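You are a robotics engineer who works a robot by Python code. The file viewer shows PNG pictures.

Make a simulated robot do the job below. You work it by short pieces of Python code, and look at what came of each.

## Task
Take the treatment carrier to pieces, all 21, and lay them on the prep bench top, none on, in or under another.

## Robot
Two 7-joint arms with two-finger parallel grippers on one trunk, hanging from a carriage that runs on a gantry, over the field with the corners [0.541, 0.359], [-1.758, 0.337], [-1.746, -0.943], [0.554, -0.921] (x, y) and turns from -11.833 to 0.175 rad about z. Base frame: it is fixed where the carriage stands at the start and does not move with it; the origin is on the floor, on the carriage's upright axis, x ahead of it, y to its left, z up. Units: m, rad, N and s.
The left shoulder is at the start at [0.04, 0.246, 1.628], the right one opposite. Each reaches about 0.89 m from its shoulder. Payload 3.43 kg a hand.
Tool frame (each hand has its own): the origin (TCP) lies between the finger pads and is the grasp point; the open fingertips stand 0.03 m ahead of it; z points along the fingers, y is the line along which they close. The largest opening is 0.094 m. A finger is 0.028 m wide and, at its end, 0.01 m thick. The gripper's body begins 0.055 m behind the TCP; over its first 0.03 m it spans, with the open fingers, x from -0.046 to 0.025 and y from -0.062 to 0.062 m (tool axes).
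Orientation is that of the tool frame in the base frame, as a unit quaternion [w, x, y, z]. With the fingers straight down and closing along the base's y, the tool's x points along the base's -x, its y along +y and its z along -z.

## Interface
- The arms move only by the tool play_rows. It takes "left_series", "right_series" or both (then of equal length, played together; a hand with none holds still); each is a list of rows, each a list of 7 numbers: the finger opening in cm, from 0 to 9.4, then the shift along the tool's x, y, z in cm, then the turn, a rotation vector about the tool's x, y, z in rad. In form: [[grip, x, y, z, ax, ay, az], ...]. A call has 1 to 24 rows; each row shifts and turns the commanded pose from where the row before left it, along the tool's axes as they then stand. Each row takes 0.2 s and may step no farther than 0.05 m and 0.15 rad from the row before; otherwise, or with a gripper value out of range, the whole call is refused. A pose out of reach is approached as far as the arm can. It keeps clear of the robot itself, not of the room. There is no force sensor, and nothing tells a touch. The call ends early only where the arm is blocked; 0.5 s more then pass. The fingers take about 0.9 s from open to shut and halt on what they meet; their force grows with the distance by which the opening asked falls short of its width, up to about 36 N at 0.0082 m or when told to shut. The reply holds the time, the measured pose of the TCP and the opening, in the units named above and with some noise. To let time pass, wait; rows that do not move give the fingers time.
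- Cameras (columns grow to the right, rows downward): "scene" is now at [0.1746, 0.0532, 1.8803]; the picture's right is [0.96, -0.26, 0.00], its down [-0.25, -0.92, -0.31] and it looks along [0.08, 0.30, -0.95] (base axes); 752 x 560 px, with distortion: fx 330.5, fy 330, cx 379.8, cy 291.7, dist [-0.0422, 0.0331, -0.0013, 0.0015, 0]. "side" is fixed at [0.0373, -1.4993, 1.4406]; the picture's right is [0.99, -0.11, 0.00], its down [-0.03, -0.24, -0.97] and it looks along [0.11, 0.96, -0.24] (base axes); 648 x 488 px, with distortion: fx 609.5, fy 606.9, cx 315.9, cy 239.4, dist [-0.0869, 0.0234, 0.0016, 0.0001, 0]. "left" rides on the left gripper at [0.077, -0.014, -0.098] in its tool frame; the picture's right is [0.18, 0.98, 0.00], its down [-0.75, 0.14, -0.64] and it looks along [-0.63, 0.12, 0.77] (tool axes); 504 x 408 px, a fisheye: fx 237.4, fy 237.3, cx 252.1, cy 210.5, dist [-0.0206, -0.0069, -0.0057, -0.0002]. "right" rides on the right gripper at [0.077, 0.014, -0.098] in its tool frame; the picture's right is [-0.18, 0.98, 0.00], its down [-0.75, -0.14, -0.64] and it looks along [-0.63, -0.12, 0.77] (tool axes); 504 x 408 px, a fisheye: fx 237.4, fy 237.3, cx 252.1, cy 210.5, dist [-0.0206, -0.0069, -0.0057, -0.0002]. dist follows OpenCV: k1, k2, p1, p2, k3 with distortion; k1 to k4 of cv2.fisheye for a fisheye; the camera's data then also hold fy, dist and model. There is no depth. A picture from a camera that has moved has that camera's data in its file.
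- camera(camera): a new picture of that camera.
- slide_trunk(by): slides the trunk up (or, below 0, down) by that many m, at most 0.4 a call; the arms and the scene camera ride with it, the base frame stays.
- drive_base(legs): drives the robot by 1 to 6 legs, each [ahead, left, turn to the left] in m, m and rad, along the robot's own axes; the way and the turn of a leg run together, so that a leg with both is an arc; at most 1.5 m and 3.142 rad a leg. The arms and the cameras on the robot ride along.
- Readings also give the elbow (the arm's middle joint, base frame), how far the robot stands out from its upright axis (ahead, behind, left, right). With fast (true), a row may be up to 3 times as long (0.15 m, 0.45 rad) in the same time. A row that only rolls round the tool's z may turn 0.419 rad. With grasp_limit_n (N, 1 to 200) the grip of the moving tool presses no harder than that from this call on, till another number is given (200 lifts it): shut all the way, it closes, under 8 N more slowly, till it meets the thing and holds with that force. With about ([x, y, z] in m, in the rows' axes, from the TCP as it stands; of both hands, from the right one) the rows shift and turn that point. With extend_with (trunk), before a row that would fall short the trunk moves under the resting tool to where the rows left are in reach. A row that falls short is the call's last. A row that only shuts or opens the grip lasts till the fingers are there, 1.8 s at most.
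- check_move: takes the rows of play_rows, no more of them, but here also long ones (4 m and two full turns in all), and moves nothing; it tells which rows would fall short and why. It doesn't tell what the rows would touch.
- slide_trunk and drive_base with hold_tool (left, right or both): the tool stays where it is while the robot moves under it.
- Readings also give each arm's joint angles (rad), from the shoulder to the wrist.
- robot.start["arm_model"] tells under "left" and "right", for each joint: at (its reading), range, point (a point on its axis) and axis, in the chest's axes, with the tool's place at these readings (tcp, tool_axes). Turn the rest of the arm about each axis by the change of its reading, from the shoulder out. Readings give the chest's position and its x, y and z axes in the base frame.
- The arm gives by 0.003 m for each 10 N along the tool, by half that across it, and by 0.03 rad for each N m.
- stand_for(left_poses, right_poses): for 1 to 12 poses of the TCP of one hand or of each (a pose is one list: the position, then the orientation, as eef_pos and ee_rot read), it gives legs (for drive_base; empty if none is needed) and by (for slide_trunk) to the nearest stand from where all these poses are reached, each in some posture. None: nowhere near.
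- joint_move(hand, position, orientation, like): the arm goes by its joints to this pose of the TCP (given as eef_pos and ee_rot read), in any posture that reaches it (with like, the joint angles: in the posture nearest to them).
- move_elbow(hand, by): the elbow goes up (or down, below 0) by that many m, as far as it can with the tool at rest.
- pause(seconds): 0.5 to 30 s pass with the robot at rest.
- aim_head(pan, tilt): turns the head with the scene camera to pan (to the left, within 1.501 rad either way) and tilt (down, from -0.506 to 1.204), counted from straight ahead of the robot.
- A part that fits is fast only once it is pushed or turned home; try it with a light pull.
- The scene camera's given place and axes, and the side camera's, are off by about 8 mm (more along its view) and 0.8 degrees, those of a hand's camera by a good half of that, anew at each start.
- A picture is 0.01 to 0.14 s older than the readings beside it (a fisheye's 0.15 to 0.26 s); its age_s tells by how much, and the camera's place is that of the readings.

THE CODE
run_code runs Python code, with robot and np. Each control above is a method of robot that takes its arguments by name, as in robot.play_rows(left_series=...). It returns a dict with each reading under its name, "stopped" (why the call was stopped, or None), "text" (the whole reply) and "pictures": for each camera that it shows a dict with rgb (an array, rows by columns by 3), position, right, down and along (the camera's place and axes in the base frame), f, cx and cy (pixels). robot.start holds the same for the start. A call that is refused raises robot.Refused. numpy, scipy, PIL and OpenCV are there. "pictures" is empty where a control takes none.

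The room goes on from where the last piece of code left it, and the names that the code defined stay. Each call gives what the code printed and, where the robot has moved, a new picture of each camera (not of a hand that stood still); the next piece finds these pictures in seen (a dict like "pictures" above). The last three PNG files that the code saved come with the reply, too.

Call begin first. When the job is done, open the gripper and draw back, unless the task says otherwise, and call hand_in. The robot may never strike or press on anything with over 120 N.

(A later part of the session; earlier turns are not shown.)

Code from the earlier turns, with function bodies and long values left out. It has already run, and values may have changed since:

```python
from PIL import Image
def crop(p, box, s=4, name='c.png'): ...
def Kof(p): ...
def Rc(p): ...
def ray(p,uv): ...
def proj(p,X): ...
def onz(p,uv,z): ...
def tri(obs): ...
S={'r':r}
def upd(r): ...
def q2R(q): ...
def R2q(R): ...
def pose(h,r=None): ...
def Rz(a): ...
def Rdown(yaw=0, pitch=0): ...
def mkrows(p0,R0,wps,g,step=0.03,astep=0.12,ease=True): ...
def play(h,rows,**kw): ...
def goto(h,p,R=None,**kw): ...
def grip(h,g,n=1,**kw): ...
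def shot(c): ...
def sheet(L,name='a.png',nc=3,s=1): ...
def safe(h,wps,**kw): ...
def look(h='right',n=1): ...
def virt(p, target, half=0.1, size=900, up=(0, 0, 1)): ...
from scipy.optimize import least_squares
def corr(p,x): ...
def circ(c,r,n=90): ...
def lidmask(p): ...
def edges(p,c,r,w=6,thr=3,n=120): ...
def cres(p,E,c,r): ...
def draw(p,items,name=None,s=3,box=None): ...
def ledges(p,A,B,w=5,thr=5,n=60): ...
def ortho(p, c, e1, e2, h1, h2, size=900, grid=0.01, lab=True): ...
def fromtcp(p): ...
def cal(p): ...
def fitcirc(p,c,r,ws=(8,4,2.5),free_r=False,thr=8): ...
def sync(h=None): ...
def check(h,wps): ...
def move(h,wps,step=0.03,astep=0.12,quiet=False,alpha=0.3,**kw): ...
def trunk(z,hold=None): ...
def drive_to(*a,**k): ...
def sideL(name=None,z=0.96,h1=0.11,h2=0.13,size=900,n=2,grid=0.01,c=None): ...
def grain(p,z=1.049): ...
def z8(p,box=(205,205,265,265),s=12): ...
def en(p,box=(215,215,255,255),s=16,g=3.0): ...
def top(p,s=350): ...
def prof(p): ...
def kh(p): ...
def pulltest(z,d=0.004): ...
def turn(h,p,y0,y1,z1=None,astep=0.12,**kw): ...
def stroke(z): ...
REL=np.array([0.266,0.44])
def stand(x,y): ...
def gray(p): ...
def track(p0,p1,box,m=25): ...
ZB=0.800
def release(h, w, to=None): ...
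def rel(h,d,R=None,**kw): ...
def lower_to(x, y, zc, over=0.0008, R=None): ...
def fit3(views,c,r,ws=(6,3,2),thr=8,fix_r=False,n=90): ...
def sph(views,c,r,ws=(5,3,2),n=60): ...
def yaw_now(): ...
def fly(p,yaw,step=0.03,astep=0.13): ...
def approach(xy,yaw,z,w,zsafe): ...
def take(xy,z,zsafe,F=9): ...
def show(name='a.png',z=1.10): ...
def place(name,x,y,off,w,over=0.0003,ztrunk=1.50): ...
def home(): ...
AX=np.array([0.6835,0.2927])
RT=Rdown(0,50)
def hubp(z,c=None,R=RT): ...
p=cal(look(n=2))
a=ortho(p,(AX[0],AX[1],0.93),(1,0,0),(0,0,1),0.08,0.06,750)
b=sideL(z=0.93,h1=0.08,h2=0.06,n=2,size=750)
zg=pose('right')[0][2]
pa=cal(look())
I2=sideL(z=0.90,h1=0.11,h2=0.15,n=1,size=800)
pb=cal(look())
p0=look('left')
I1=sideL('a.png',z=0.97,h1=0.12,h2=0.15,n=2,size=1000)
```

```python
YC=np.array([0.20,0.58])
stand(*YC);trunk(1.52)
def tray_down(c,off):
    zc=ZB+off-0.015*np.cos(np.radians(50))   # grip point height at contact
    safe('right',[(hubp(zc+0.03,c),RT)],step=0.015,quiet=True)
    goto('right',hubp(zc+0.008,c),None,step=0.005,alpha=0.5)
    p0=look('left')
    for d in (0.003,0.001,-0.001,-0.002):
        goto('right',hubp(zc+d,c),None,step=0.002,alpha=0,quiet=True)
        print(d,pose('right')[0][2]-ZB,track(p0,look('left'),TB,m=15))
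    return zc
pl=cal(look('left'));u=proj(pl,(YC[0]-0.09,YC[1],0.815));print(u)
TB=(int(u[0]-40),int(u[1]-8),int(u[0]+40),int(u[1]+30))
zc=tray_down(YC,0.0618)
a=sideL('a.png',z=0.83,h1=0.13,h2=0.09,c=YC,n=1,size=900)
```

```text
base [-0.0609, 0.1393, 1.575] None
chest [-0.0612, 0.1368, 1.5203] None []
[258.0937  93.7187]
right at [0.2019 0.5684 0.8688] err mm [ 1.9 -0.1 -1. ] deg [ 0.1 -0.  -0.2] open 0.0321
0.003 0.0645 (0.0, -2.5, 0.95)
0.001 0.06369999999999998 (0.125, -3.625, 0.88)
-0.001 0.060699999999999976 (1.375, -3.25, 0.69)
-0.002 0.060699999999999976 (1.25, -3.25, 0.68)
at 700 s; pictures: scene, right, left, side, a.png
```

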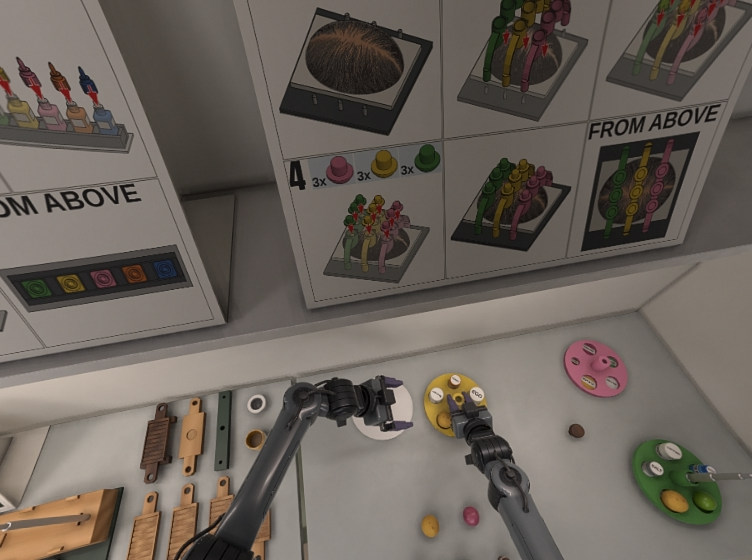

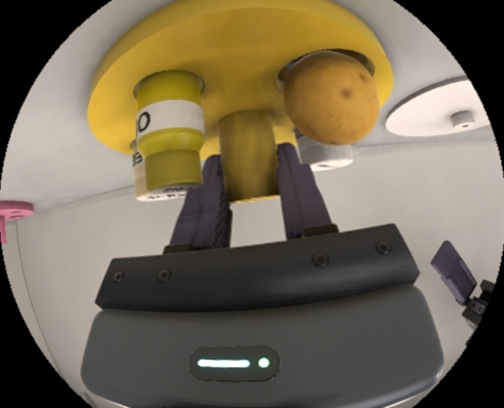

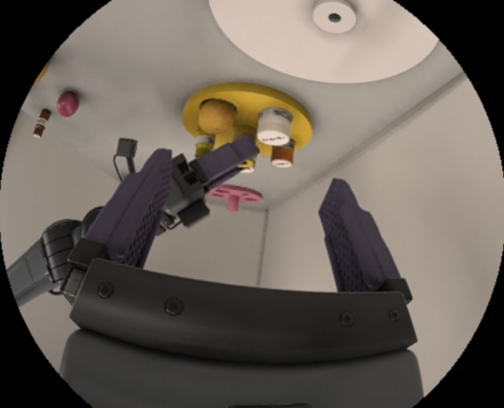

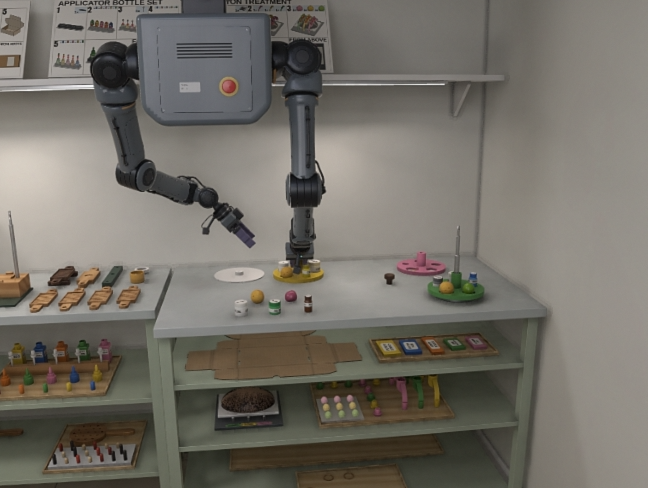

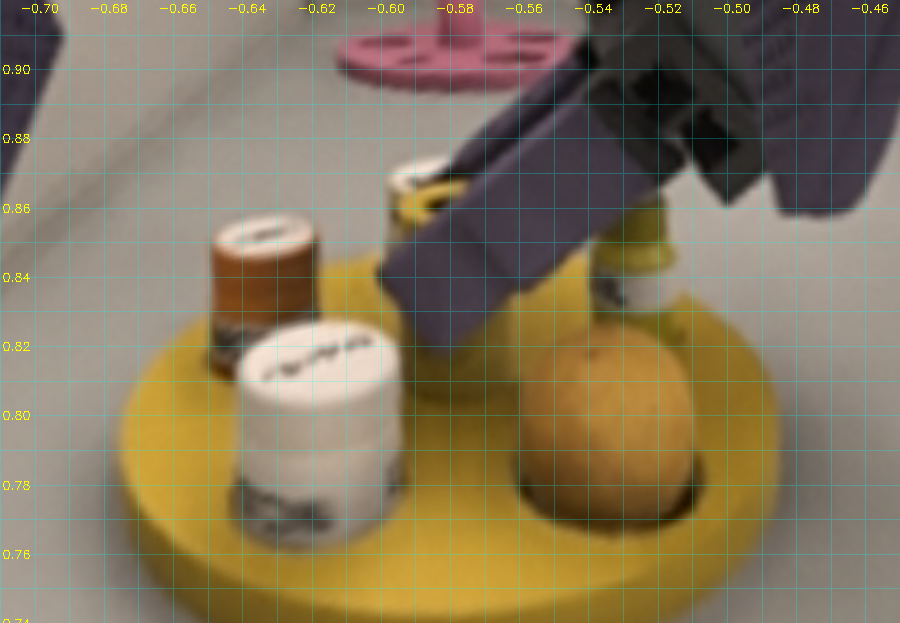

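```python
def tray_leave(c,zc):
    goto('right',hubp(zc-0.0005,c),None,step=0.002,alpha=0,quiet=True)
    release('right',0.033,to=4.5)
    goto('right',hubp(zc+0.05,c),None,step=0.008,quiet=True)
    safe('right',[(hubp(0.96,c),None),((c[0],c[1],0.98),Rdown(0))],quiet=True)
    trunk(1.50)
    grip('right',9.4)
    V=[]
    for p,yaw in [((c[0],c[1]+0.035,0.96),0),((c[0]+0.03,c[1],0.96),-80),((c[0]-0.02,c[1]+0.02,0.96),60)]:
        fly(p,yaw);V.append(cal(look(n=3)))
    return V
V=tray_leave(YC,zc)
tr=fit3(V,(YC[0],YC[1],0.814),0.0905);print('tray',tr)
d=tr[0][:2]-np.array([0.6829,0.2924])
YI={k:fit3(V,(c[0]+d[0],c[1]+d[1],c[2]-0.0735),r_,ws=(4,3,2),thr=15,n=40) for k,(c,r_) in {'egg':((0.7416,0.2982,0.9233),0.0204),'honey':((0.6956,0.3505,0.9218),0.0143),'cotton':((0.6313,0.3224,0.9175),0.0184),'oil':((0.7067,0.2382,0.9309),0.0092)}.items()};print(YI)
sheet([ortho(p,(YC[0],YC[1],0.827),(1,0,0),(0,1,0),0.1,0.1,750) for p in V[:2]],'a.png',nc=2)
```

```text
right grip 4.5 -> 0.0449
chest [-0.0605, 0.1361, 1.5021] None []
right grip 9.4 -> 0.0938
tray (array([0.2003, 0.5783, 0.8057, 0.0925]), 0.36)
{'egg': (array([0.2596, 0.5834, 0.845 , 0.0205]), 0.25), 'honey': (array([0.2128, 0.6364, 0.8439, 0.0144]), 0.32), 'cotton': (array([0.1487, 0.6076, 0.8407, 0.0186]), 0.46), 'oil': (array([0.2242, 0.523 , 0.8509, 0.0093]), 0.36)}
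at 721 s; pictures: scene, right, left, side, a.png
```

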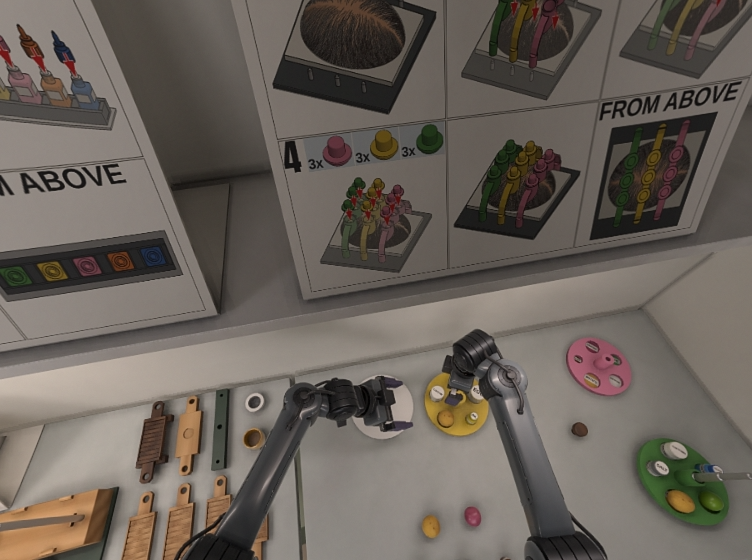

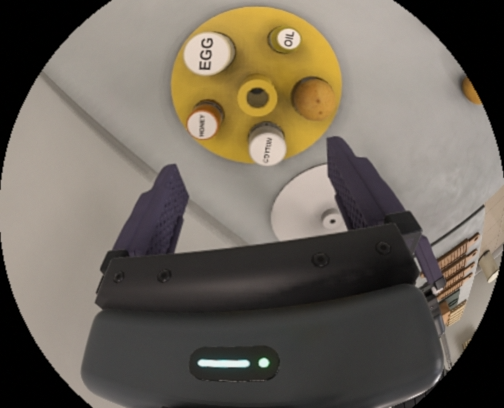

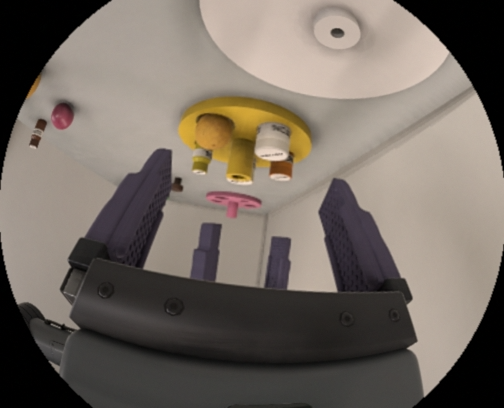

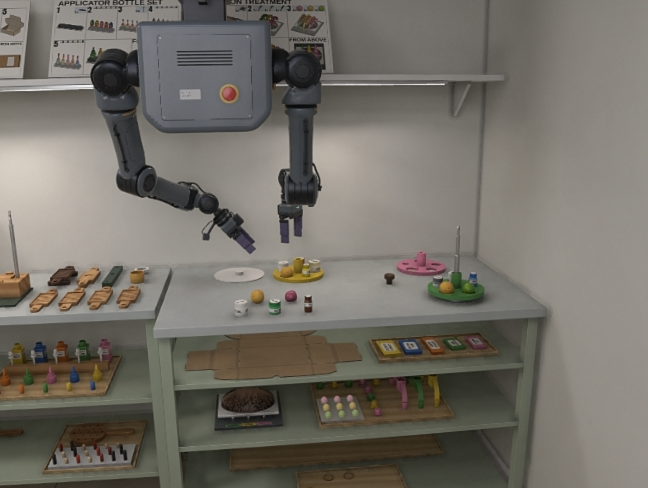

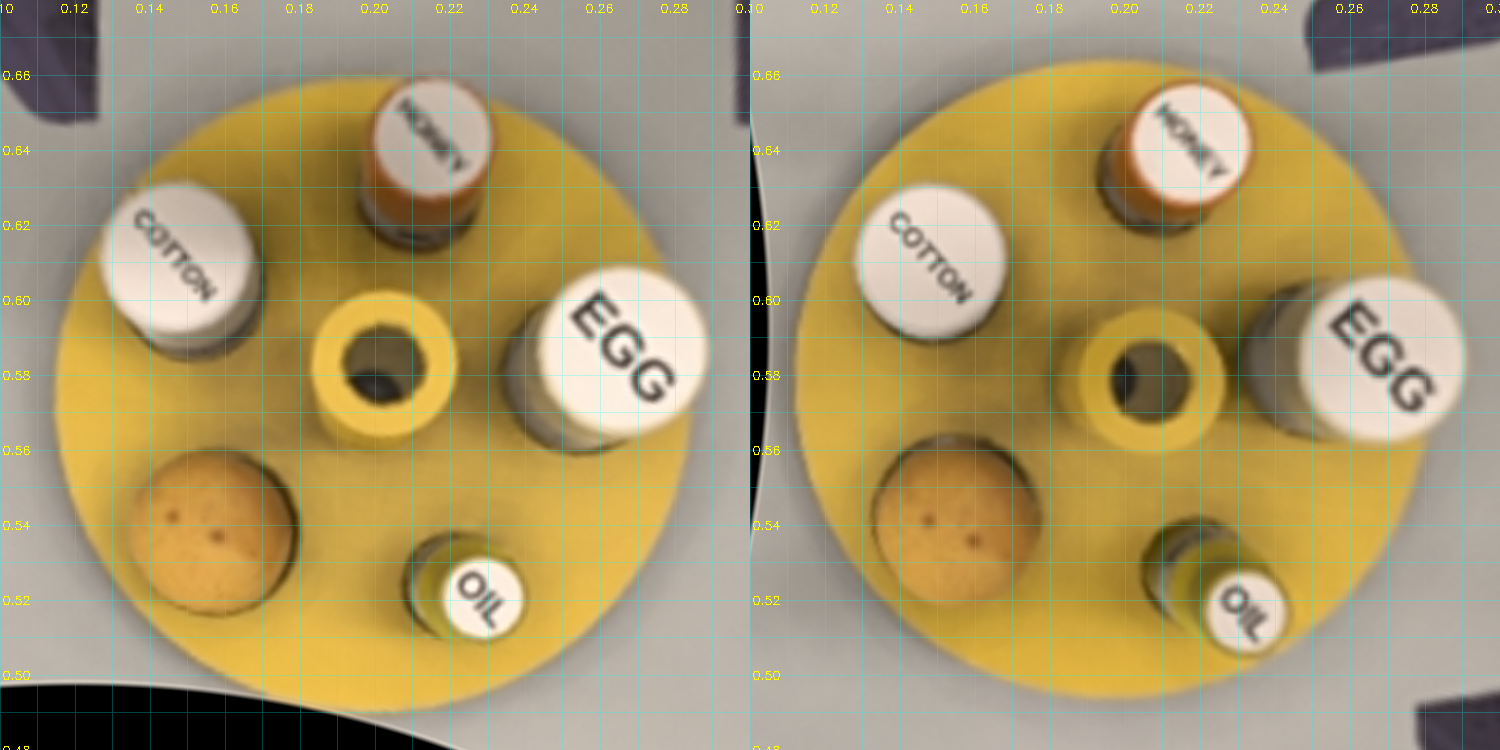

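```python
def fitxy(views,c,r,ws=(4,3,2),thr=15,n=40):
    v=np.array(c[:2],float)
    for w in ws:
        E_=[edges(p,[v[0],v[1],c[2]],r,w,thr=thr,n=n) for p in views]
        o=least_squares(lambda v:np.concatenate([cres(p,e,[v[0],v[1],c[2]],r)*1000 for p,e in zip(views,E_) if len(e)>3]),v,loss='cauchy',f_scale=0.5,x_scale=0.01);v=o.x
    return v
YP={k:fitxy(V,(v[0][0],v[0][1],z),v[0][3]) for (k,v),z in zip(YI.items(),(0.8495,0.848,0.844,0.857))};print(YP)
ctr=fitxy(V,(0.2,0.578,0.812),0.0907,n=90,thr=8);print(ctr)
YP['potato']=ctr+np.array([0.6395-0.6836,0.252-0.2926]);print(YP['potato'])
def show(name='a.png',z=0.98):
    X,Y,_=S['r']['robot x, y, heading'];fly((X+REL[0],Y+REL[1],z),-90)
    p=cal(look('left',2));t=pose('right')[0]
    q=dict(p);q['position']=p['position']-t
    im=ortho(q,(0,0,-0.03),(0,-1,0),(0,0,1),0.05,0.05,600)
    if name: Image.fromarray(im).save(name)
    return im
def fetch(xy,yaw,z,w,F=9):
    stand(xy[0],min(xy[1],0.60))
    approach(xy,yaw,z,w,0.96)
    p=cal(look());w_,zg,pg=take(xy,z,0.96,F)
    im=show(None);pad=np.zeros((600,504,3),np.uint8);pad[:408]=p['rgb']
    Image.fromarray(np.hstack([pad,im])).save('a.png');return w_,zg
print(fetch(YP['oil'],23,0.851,0.027))
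```

```text
{'egg': array([0.2584, 0.5825]), 'honey': array([0.2128, 0.6345]), 'cotton': array([0.1497, 0.6065]), 'oil': array([0.2235, 0.5231])}
[0.2001 0.5771]
[0.156  0.5365]
base [-0.0408, 0.0815, 1.571] None
right grip 4.300000000000001 -> 0.0426
right at [0.223  0.5222 0.8525] err mm [-0.5 -0.9  1.5] deg [-0. -0.  0.] open 0.0426
right grip 0 -> 0.0264
right at [0.2245 0.5219 0.8717] err mm [ 1.  -1.2  0.7] deg [-0. -0.  0.] open 0.0268
held 0.0264 0.0268 z at grasp 0.8526
(0.0264, np.float64(0.8526))
at 740 s; pictures: scene, right, left, side, a.png
```

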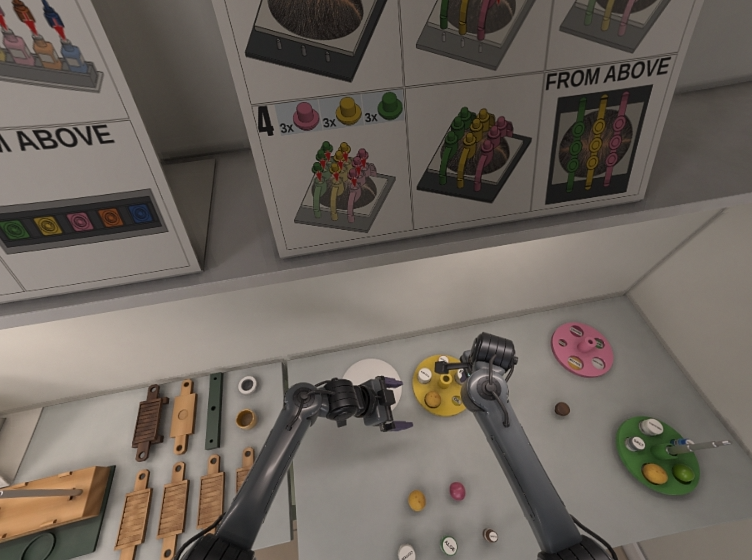

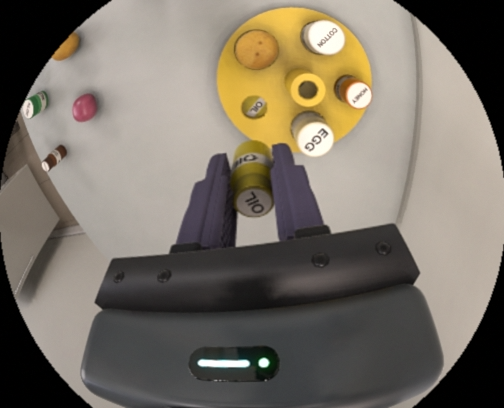

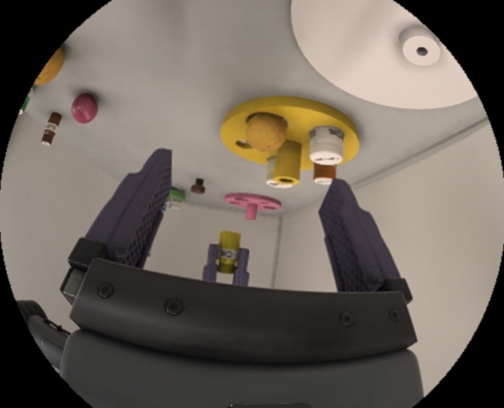

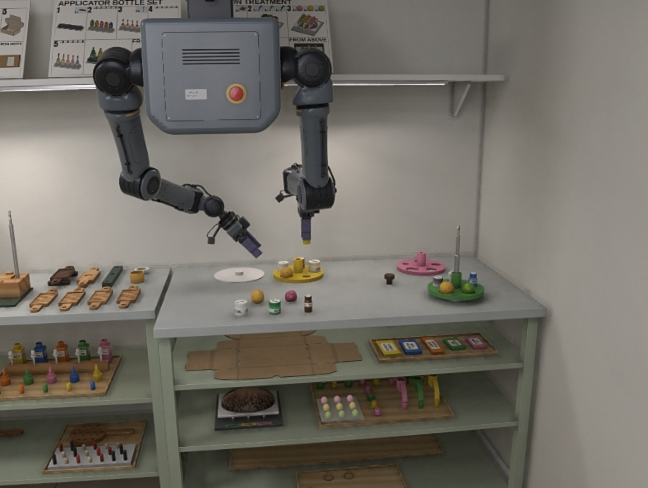

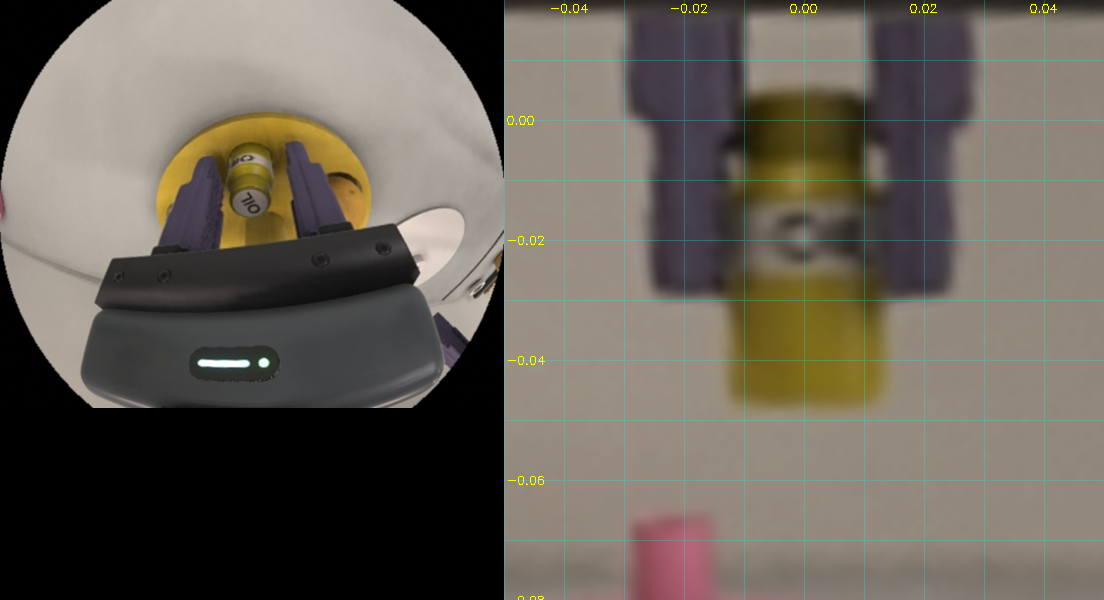

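```python
sheet(place('oil',0.30,0.21,0.0473,0.027),'b.png')
print(fetch(YP['egg'],-84,0.851,0.042))
```

```text
base [0.0306, -0.23, 1.568] None
right at [0.3005 0.2088 0.8483] err mm [ 0.5 -1.2  1.3] deg [ 0.1 -0.1 -0.1] open 0.0263
right grip 4.800000000000001 -> 0.0483
base [-0.0068, 0.1429, 1.571] None
right grip 5.800000000000001 -> 0.0579
right at [0.2578 0.5824 0.8517] err mm [-0.6 -0.1  0.7] deg [-0.1  0.   0. ] open 0.0579
right grip 0 -> 0.0414
right at [0.2586 0.5819 0.8717] err mm [ 0.2 -0.6  0.7] deg [-0.1  0.   0. ] open 0.0414
held 0.0414 0.0414 z at grasp 0.8518
(0.0414, np.float64(0.8518))
at 771 s; pictures: scene, right, left, side, b.png, a.png
```

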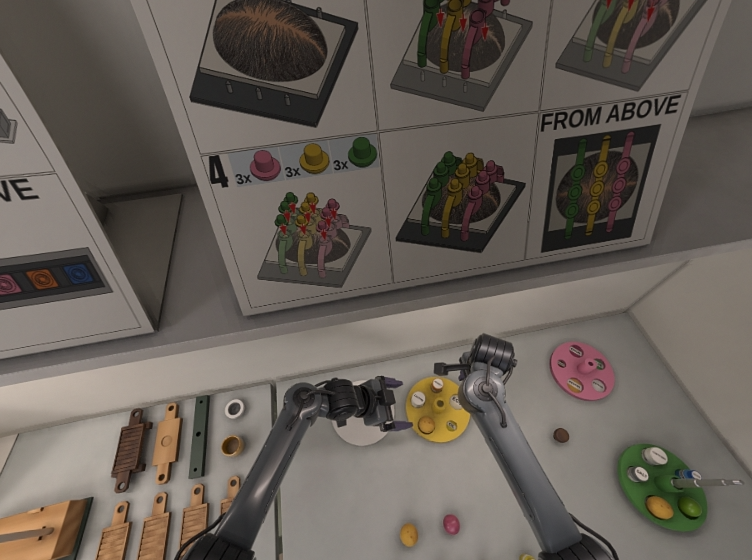

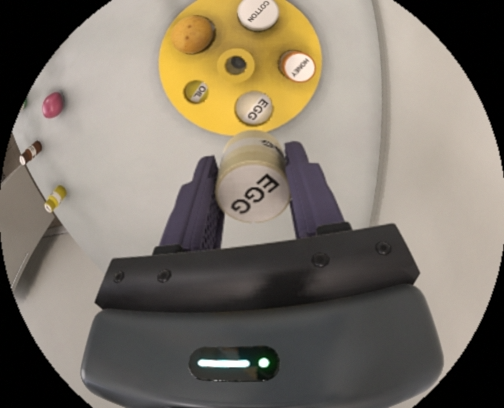

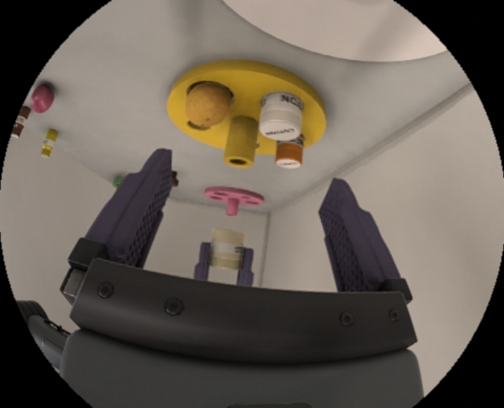

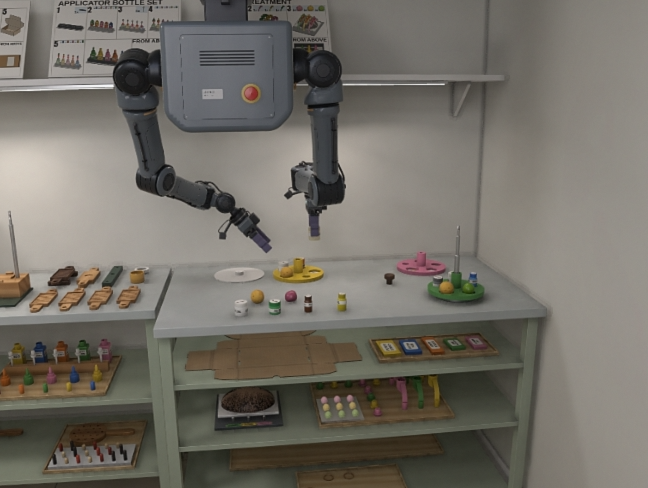

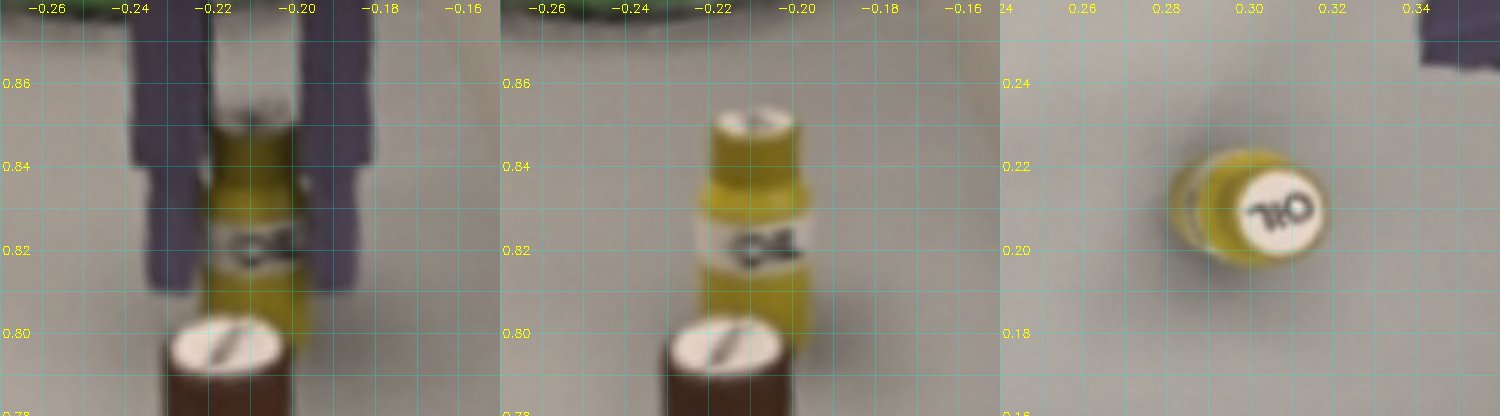

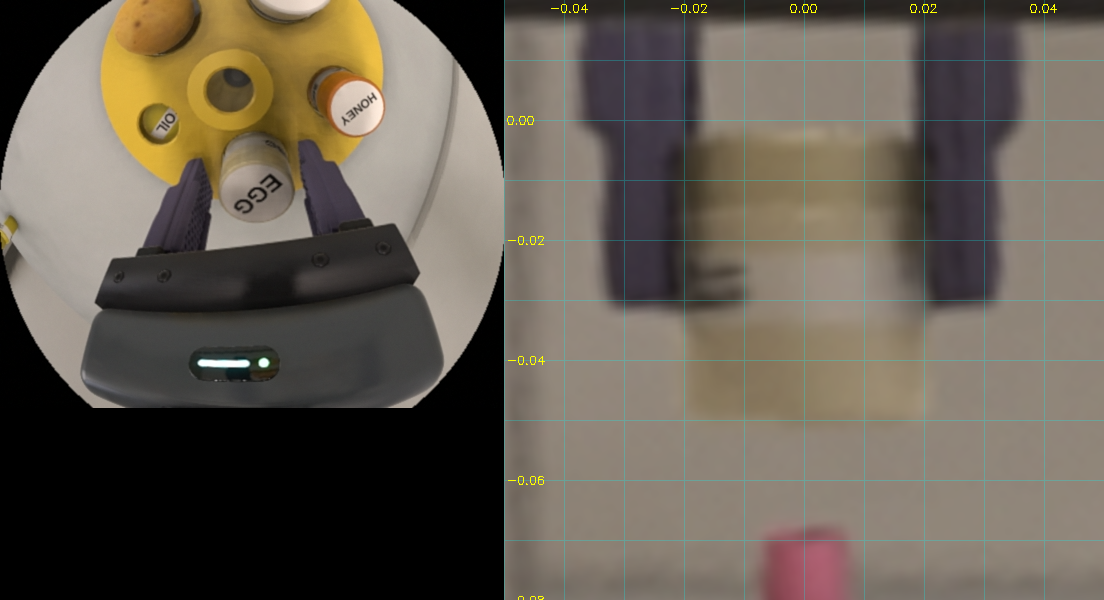

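```python
sheet(place('egg',0.40,0.21,0.0473,0.042),'b.png')
print(fetch(YP['honey'],-12,0.850,0.031))
```

```text
base [0.1323, -0.2302, 1.562] None
right at [0.4002 0.2116 0.8481] err mm [0.2 1.6 1.1] deg [ 0. -0. -0.] open 0.0414
right grip 6.300000000000001 -> 0.0625
base [-0.055, 0.1593, 1.567] None
right grip 4.7 -> 0.0474
right at [0.2137 0.6353 0.8503] err mm [0.9 0.8 0.3] deg [0.1 0.1 0. ] open 0.0474
right grip 0 -> 0.0312
right at [0.2127 0.6333 0.8693] err mm [-0.1 -1.2 -0.7] deg [ 0.   0.  -0.1] open 0.0312
held 0.0312 0.0312 z at grasp 0.8491
(0.0312, np.float64(0.8491))
at 806 s; pictures: scene, right, left, side, b.png, a.png
```

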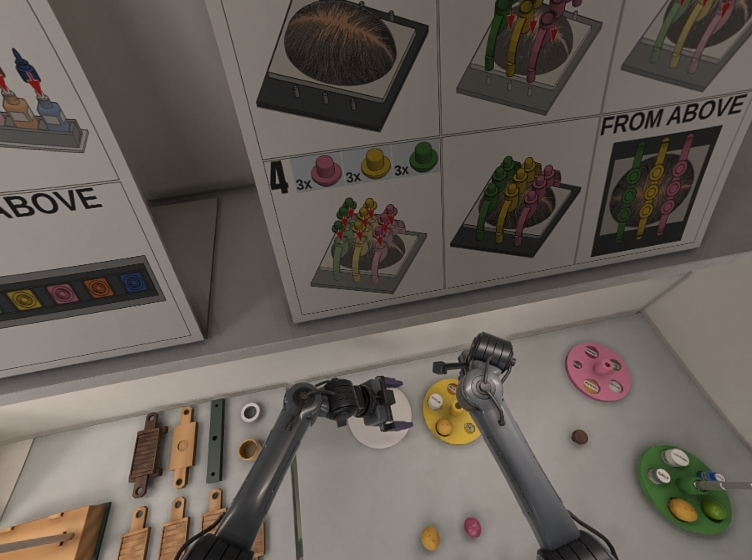

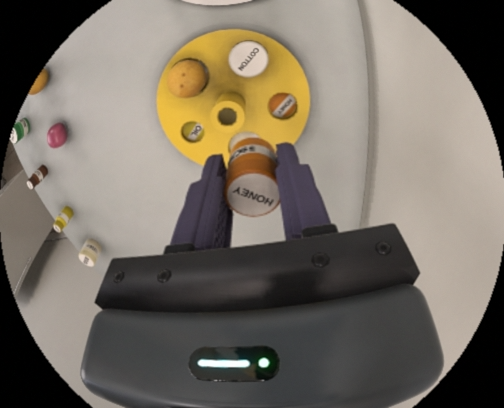

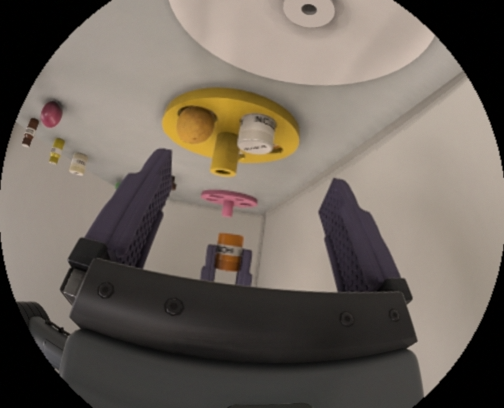

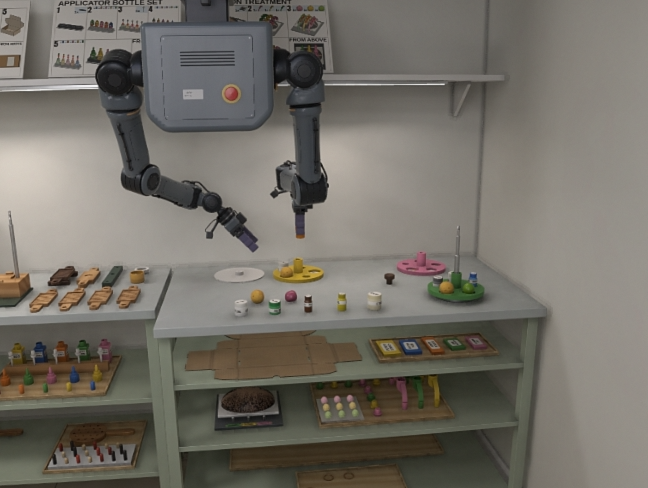

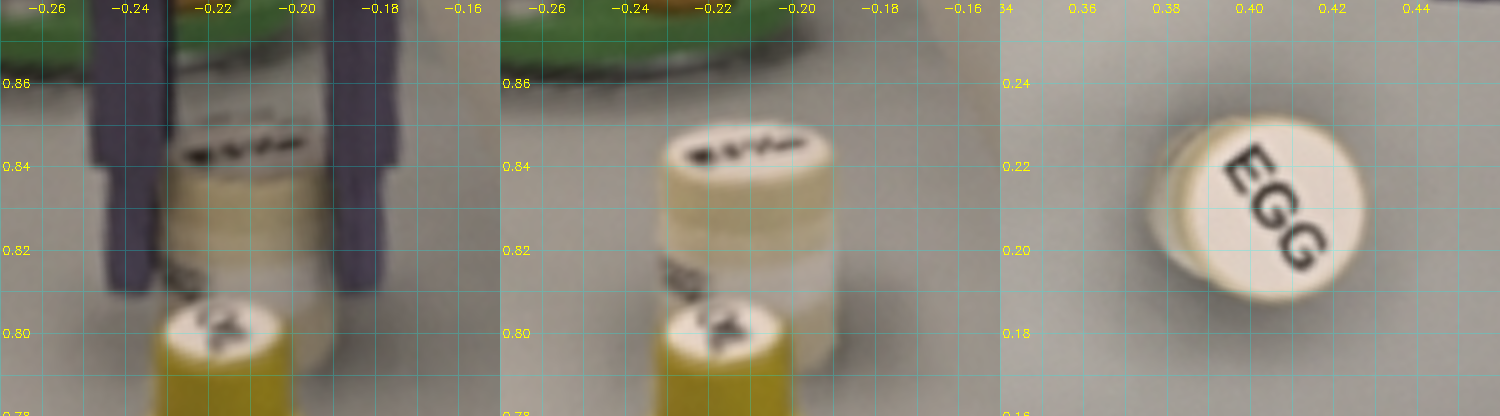

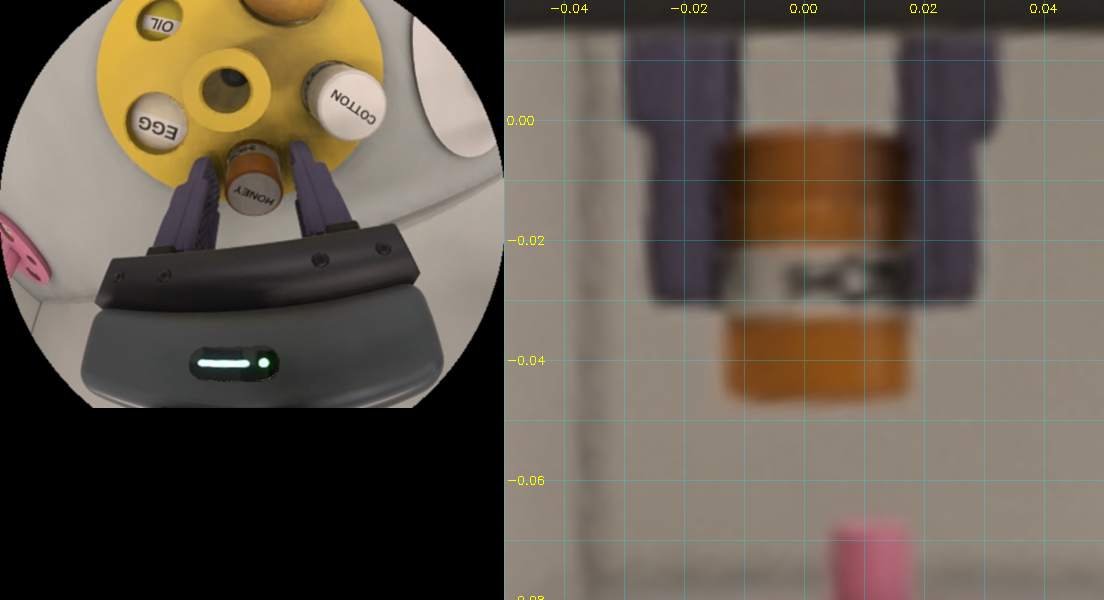

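```python
sheet(place('honey',0.0,0.41,0.045,0.0315),'b.png')
print(fetch(YP['cotton'],60,0.850,0.038))
```

```text
base [-0.2689, -0.0282, 1.568] None
right at [0.0008 0.4098 0.8451] err mm [ 0.8 -0.2  0.4] deg [0. 0. 0.] open 0.0312
right grip 5.25 -> 0.0523
base [-0.1118, 0.161, 1.562] None
right grip 5.4 -> 0.0544
right at [0.1496 0.6072 0.8494] err mm [-0.1  0.7 -0.6] deg [-0.1  0.   0.1] open 0.0544
right grip 0 -> 0.0372
right at [0.1511 0.6044 0.8705] err mm [ 1.4 -2.1  0.5] deg [-0.1  0.   0.1] open 0.0372
held 0.0372 0.0372 z at grasp 0.8497
(0.0372, np.float64(0.8497))
at 847 s; pictures: scene, right, left, side, b.png, a.png
```

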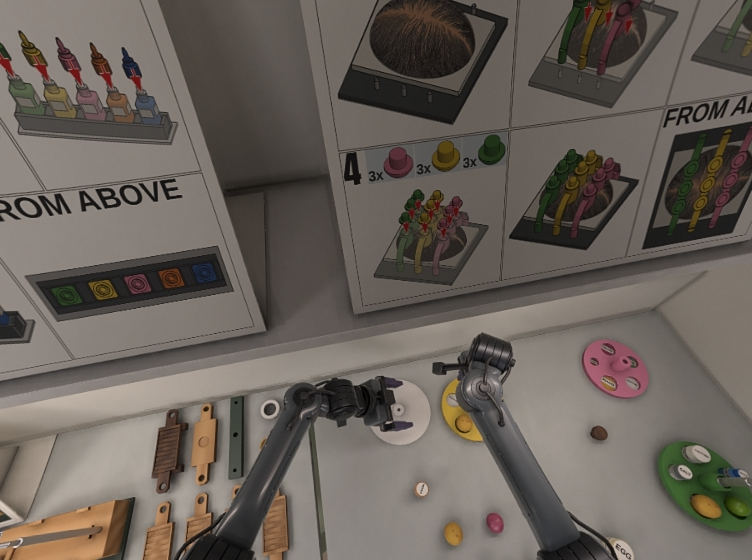

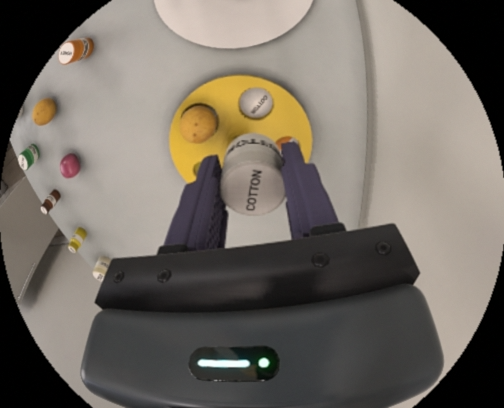

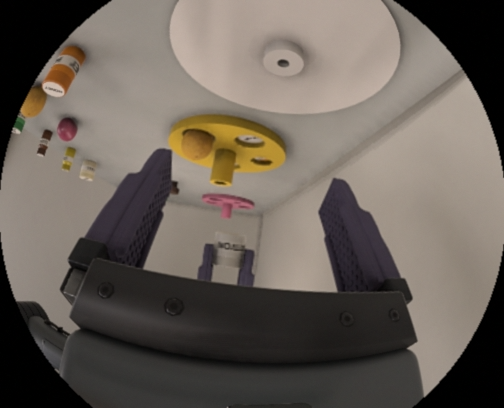

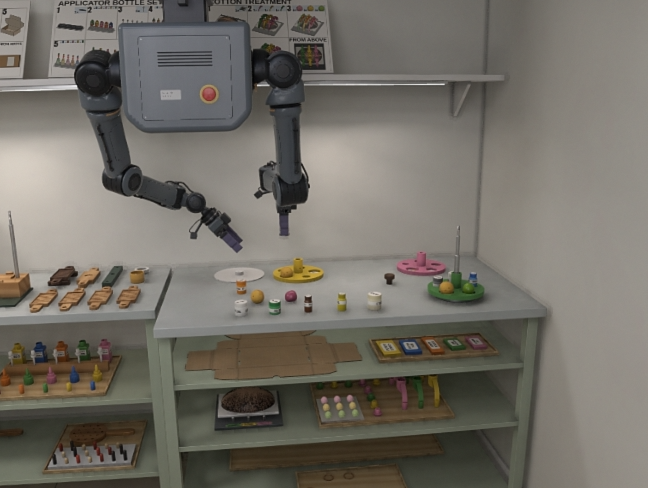

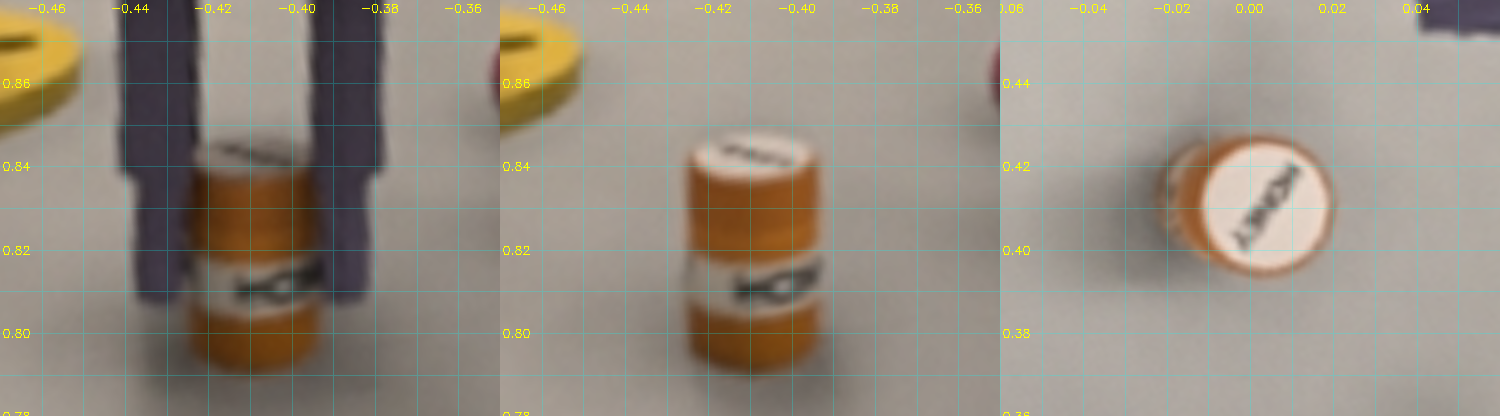

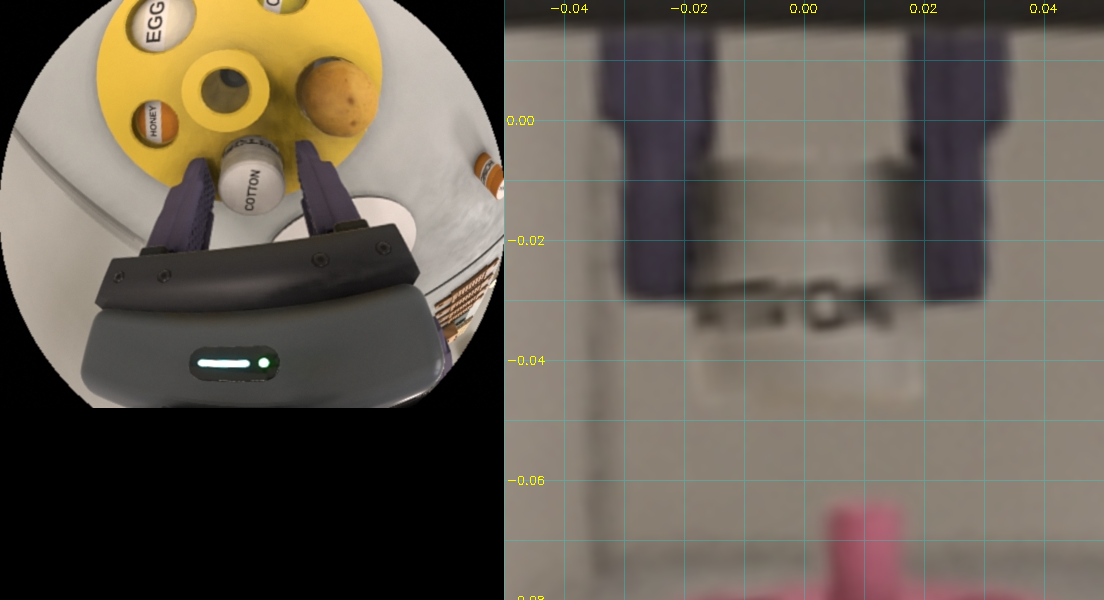

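```python
sheet(place('cotton2',0.10,0.41,0.0455,0.038),'b.png')
print(fetch(YP['potato'],-49,0.847,0.045,F=8))
```

```text
base [-0.1626, -0.0309, 1.575] None
right at [0.0996 0.4102 0.8464] err mm [-0.4  0.2  1.2] deg [ 0.  0. -0.] open 0.0372
right grip 5.9 -> 0.0591
base [-0.1089, 0.0942, 1.565] None
right grip 6.1 -> 0.061
right at [0.1552 0.5354 0.8477] err mm [-0.8 -1.1  0.7] deg [-0.1  0.  -0.1] open 0.061
right grip 0 -> 0.0426
right at [0.1556 0.5356 0.8684] err mm [-0.4 -0.9  1.4] deg [ 0.1 -0.1  0.2] open 0.0426
held 0.0426 0.0426 z at grasp 0.8475
(0.0426, np.float64(0.8475))
at 879 s; pictures: scene, right, left, side, b.png, a.png
```

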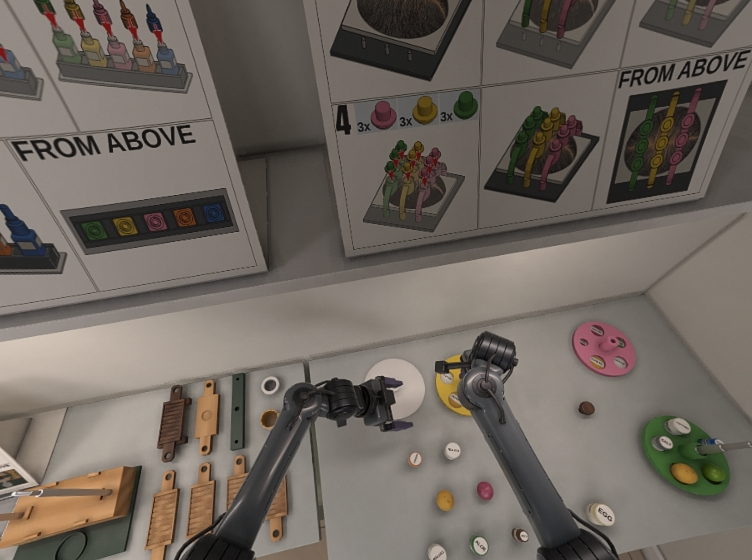

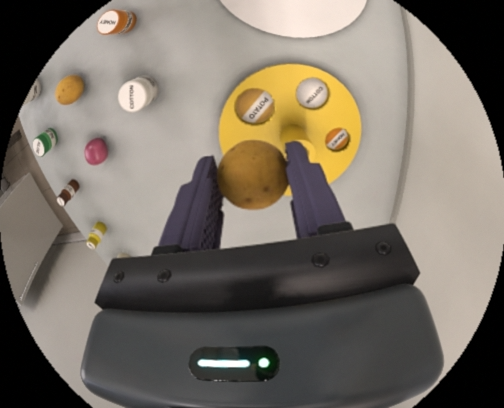

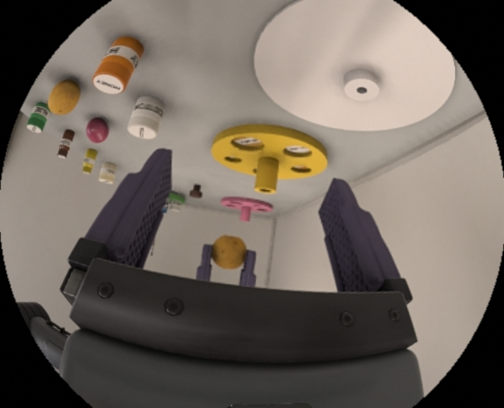

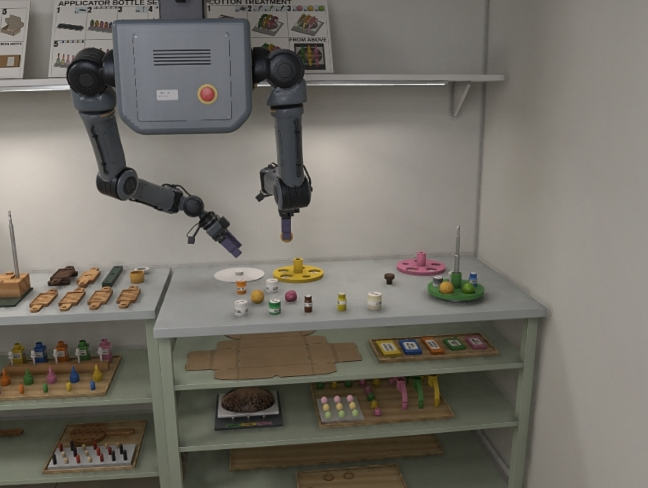

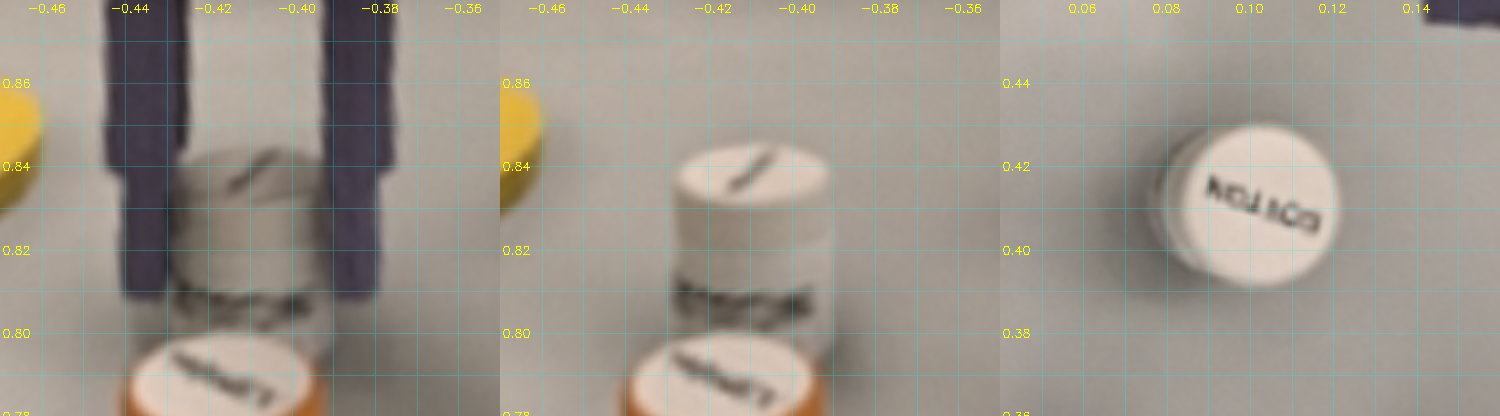

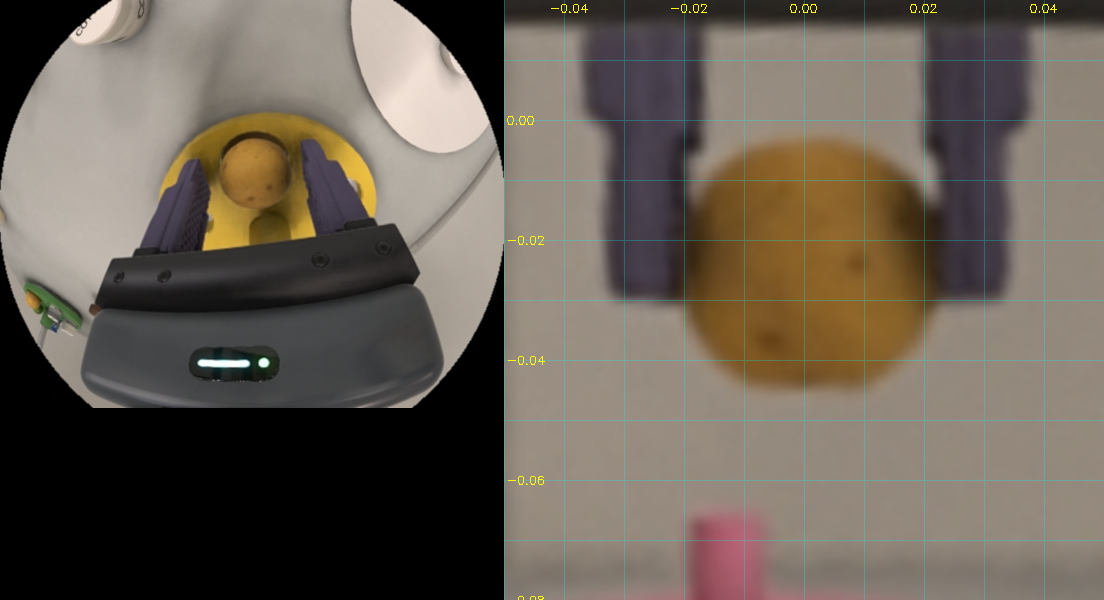

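```python
sheet(place('potato2',0.25,0.31,0.044,0.043),'b.png')
home()
grip('right',9.4)
T3=[]
for p,yaw in [((AX[0],AX[1]+0.04,1.08),0),((AX[0]+0.03,AX[1],1.08),-90),((AX[0]-0.02,AX[1]+0.02,1.08),60)]:
    fly(p,yaw);T3.append(cal(look(n=3)))
print('tray',fit3(T3,(AX[0],AX[1],0.826),0.0905))
sheet([ortho(p,(AX[0],AX[1],0.85),(1,0,0),(0,1,0),0.1,0.1,750) for p in T3[:2]],'a.png',nc=2)
```

```text
base [-0.0141, -0.1312, 1.573] None
right at [0.2497 0.3098 0.8444] err mm [-0.3 -0.2  0.7] deg [-0.1 -0.1 -0. ] open 0.0426
right grip 6.3999999999999995 -> 0.0643
chest [-0.0168, -0.1322, 1.6196] None []
base [0.4077, -0.1496, 1.577] None
right grip 9.4 -> 0.0942
tray (array([0.6839, 0.2939, 0.8078, 0.095 ]), 0.45)
at 915 s; pictures: scene, right, left, side, b.png, a.png
```

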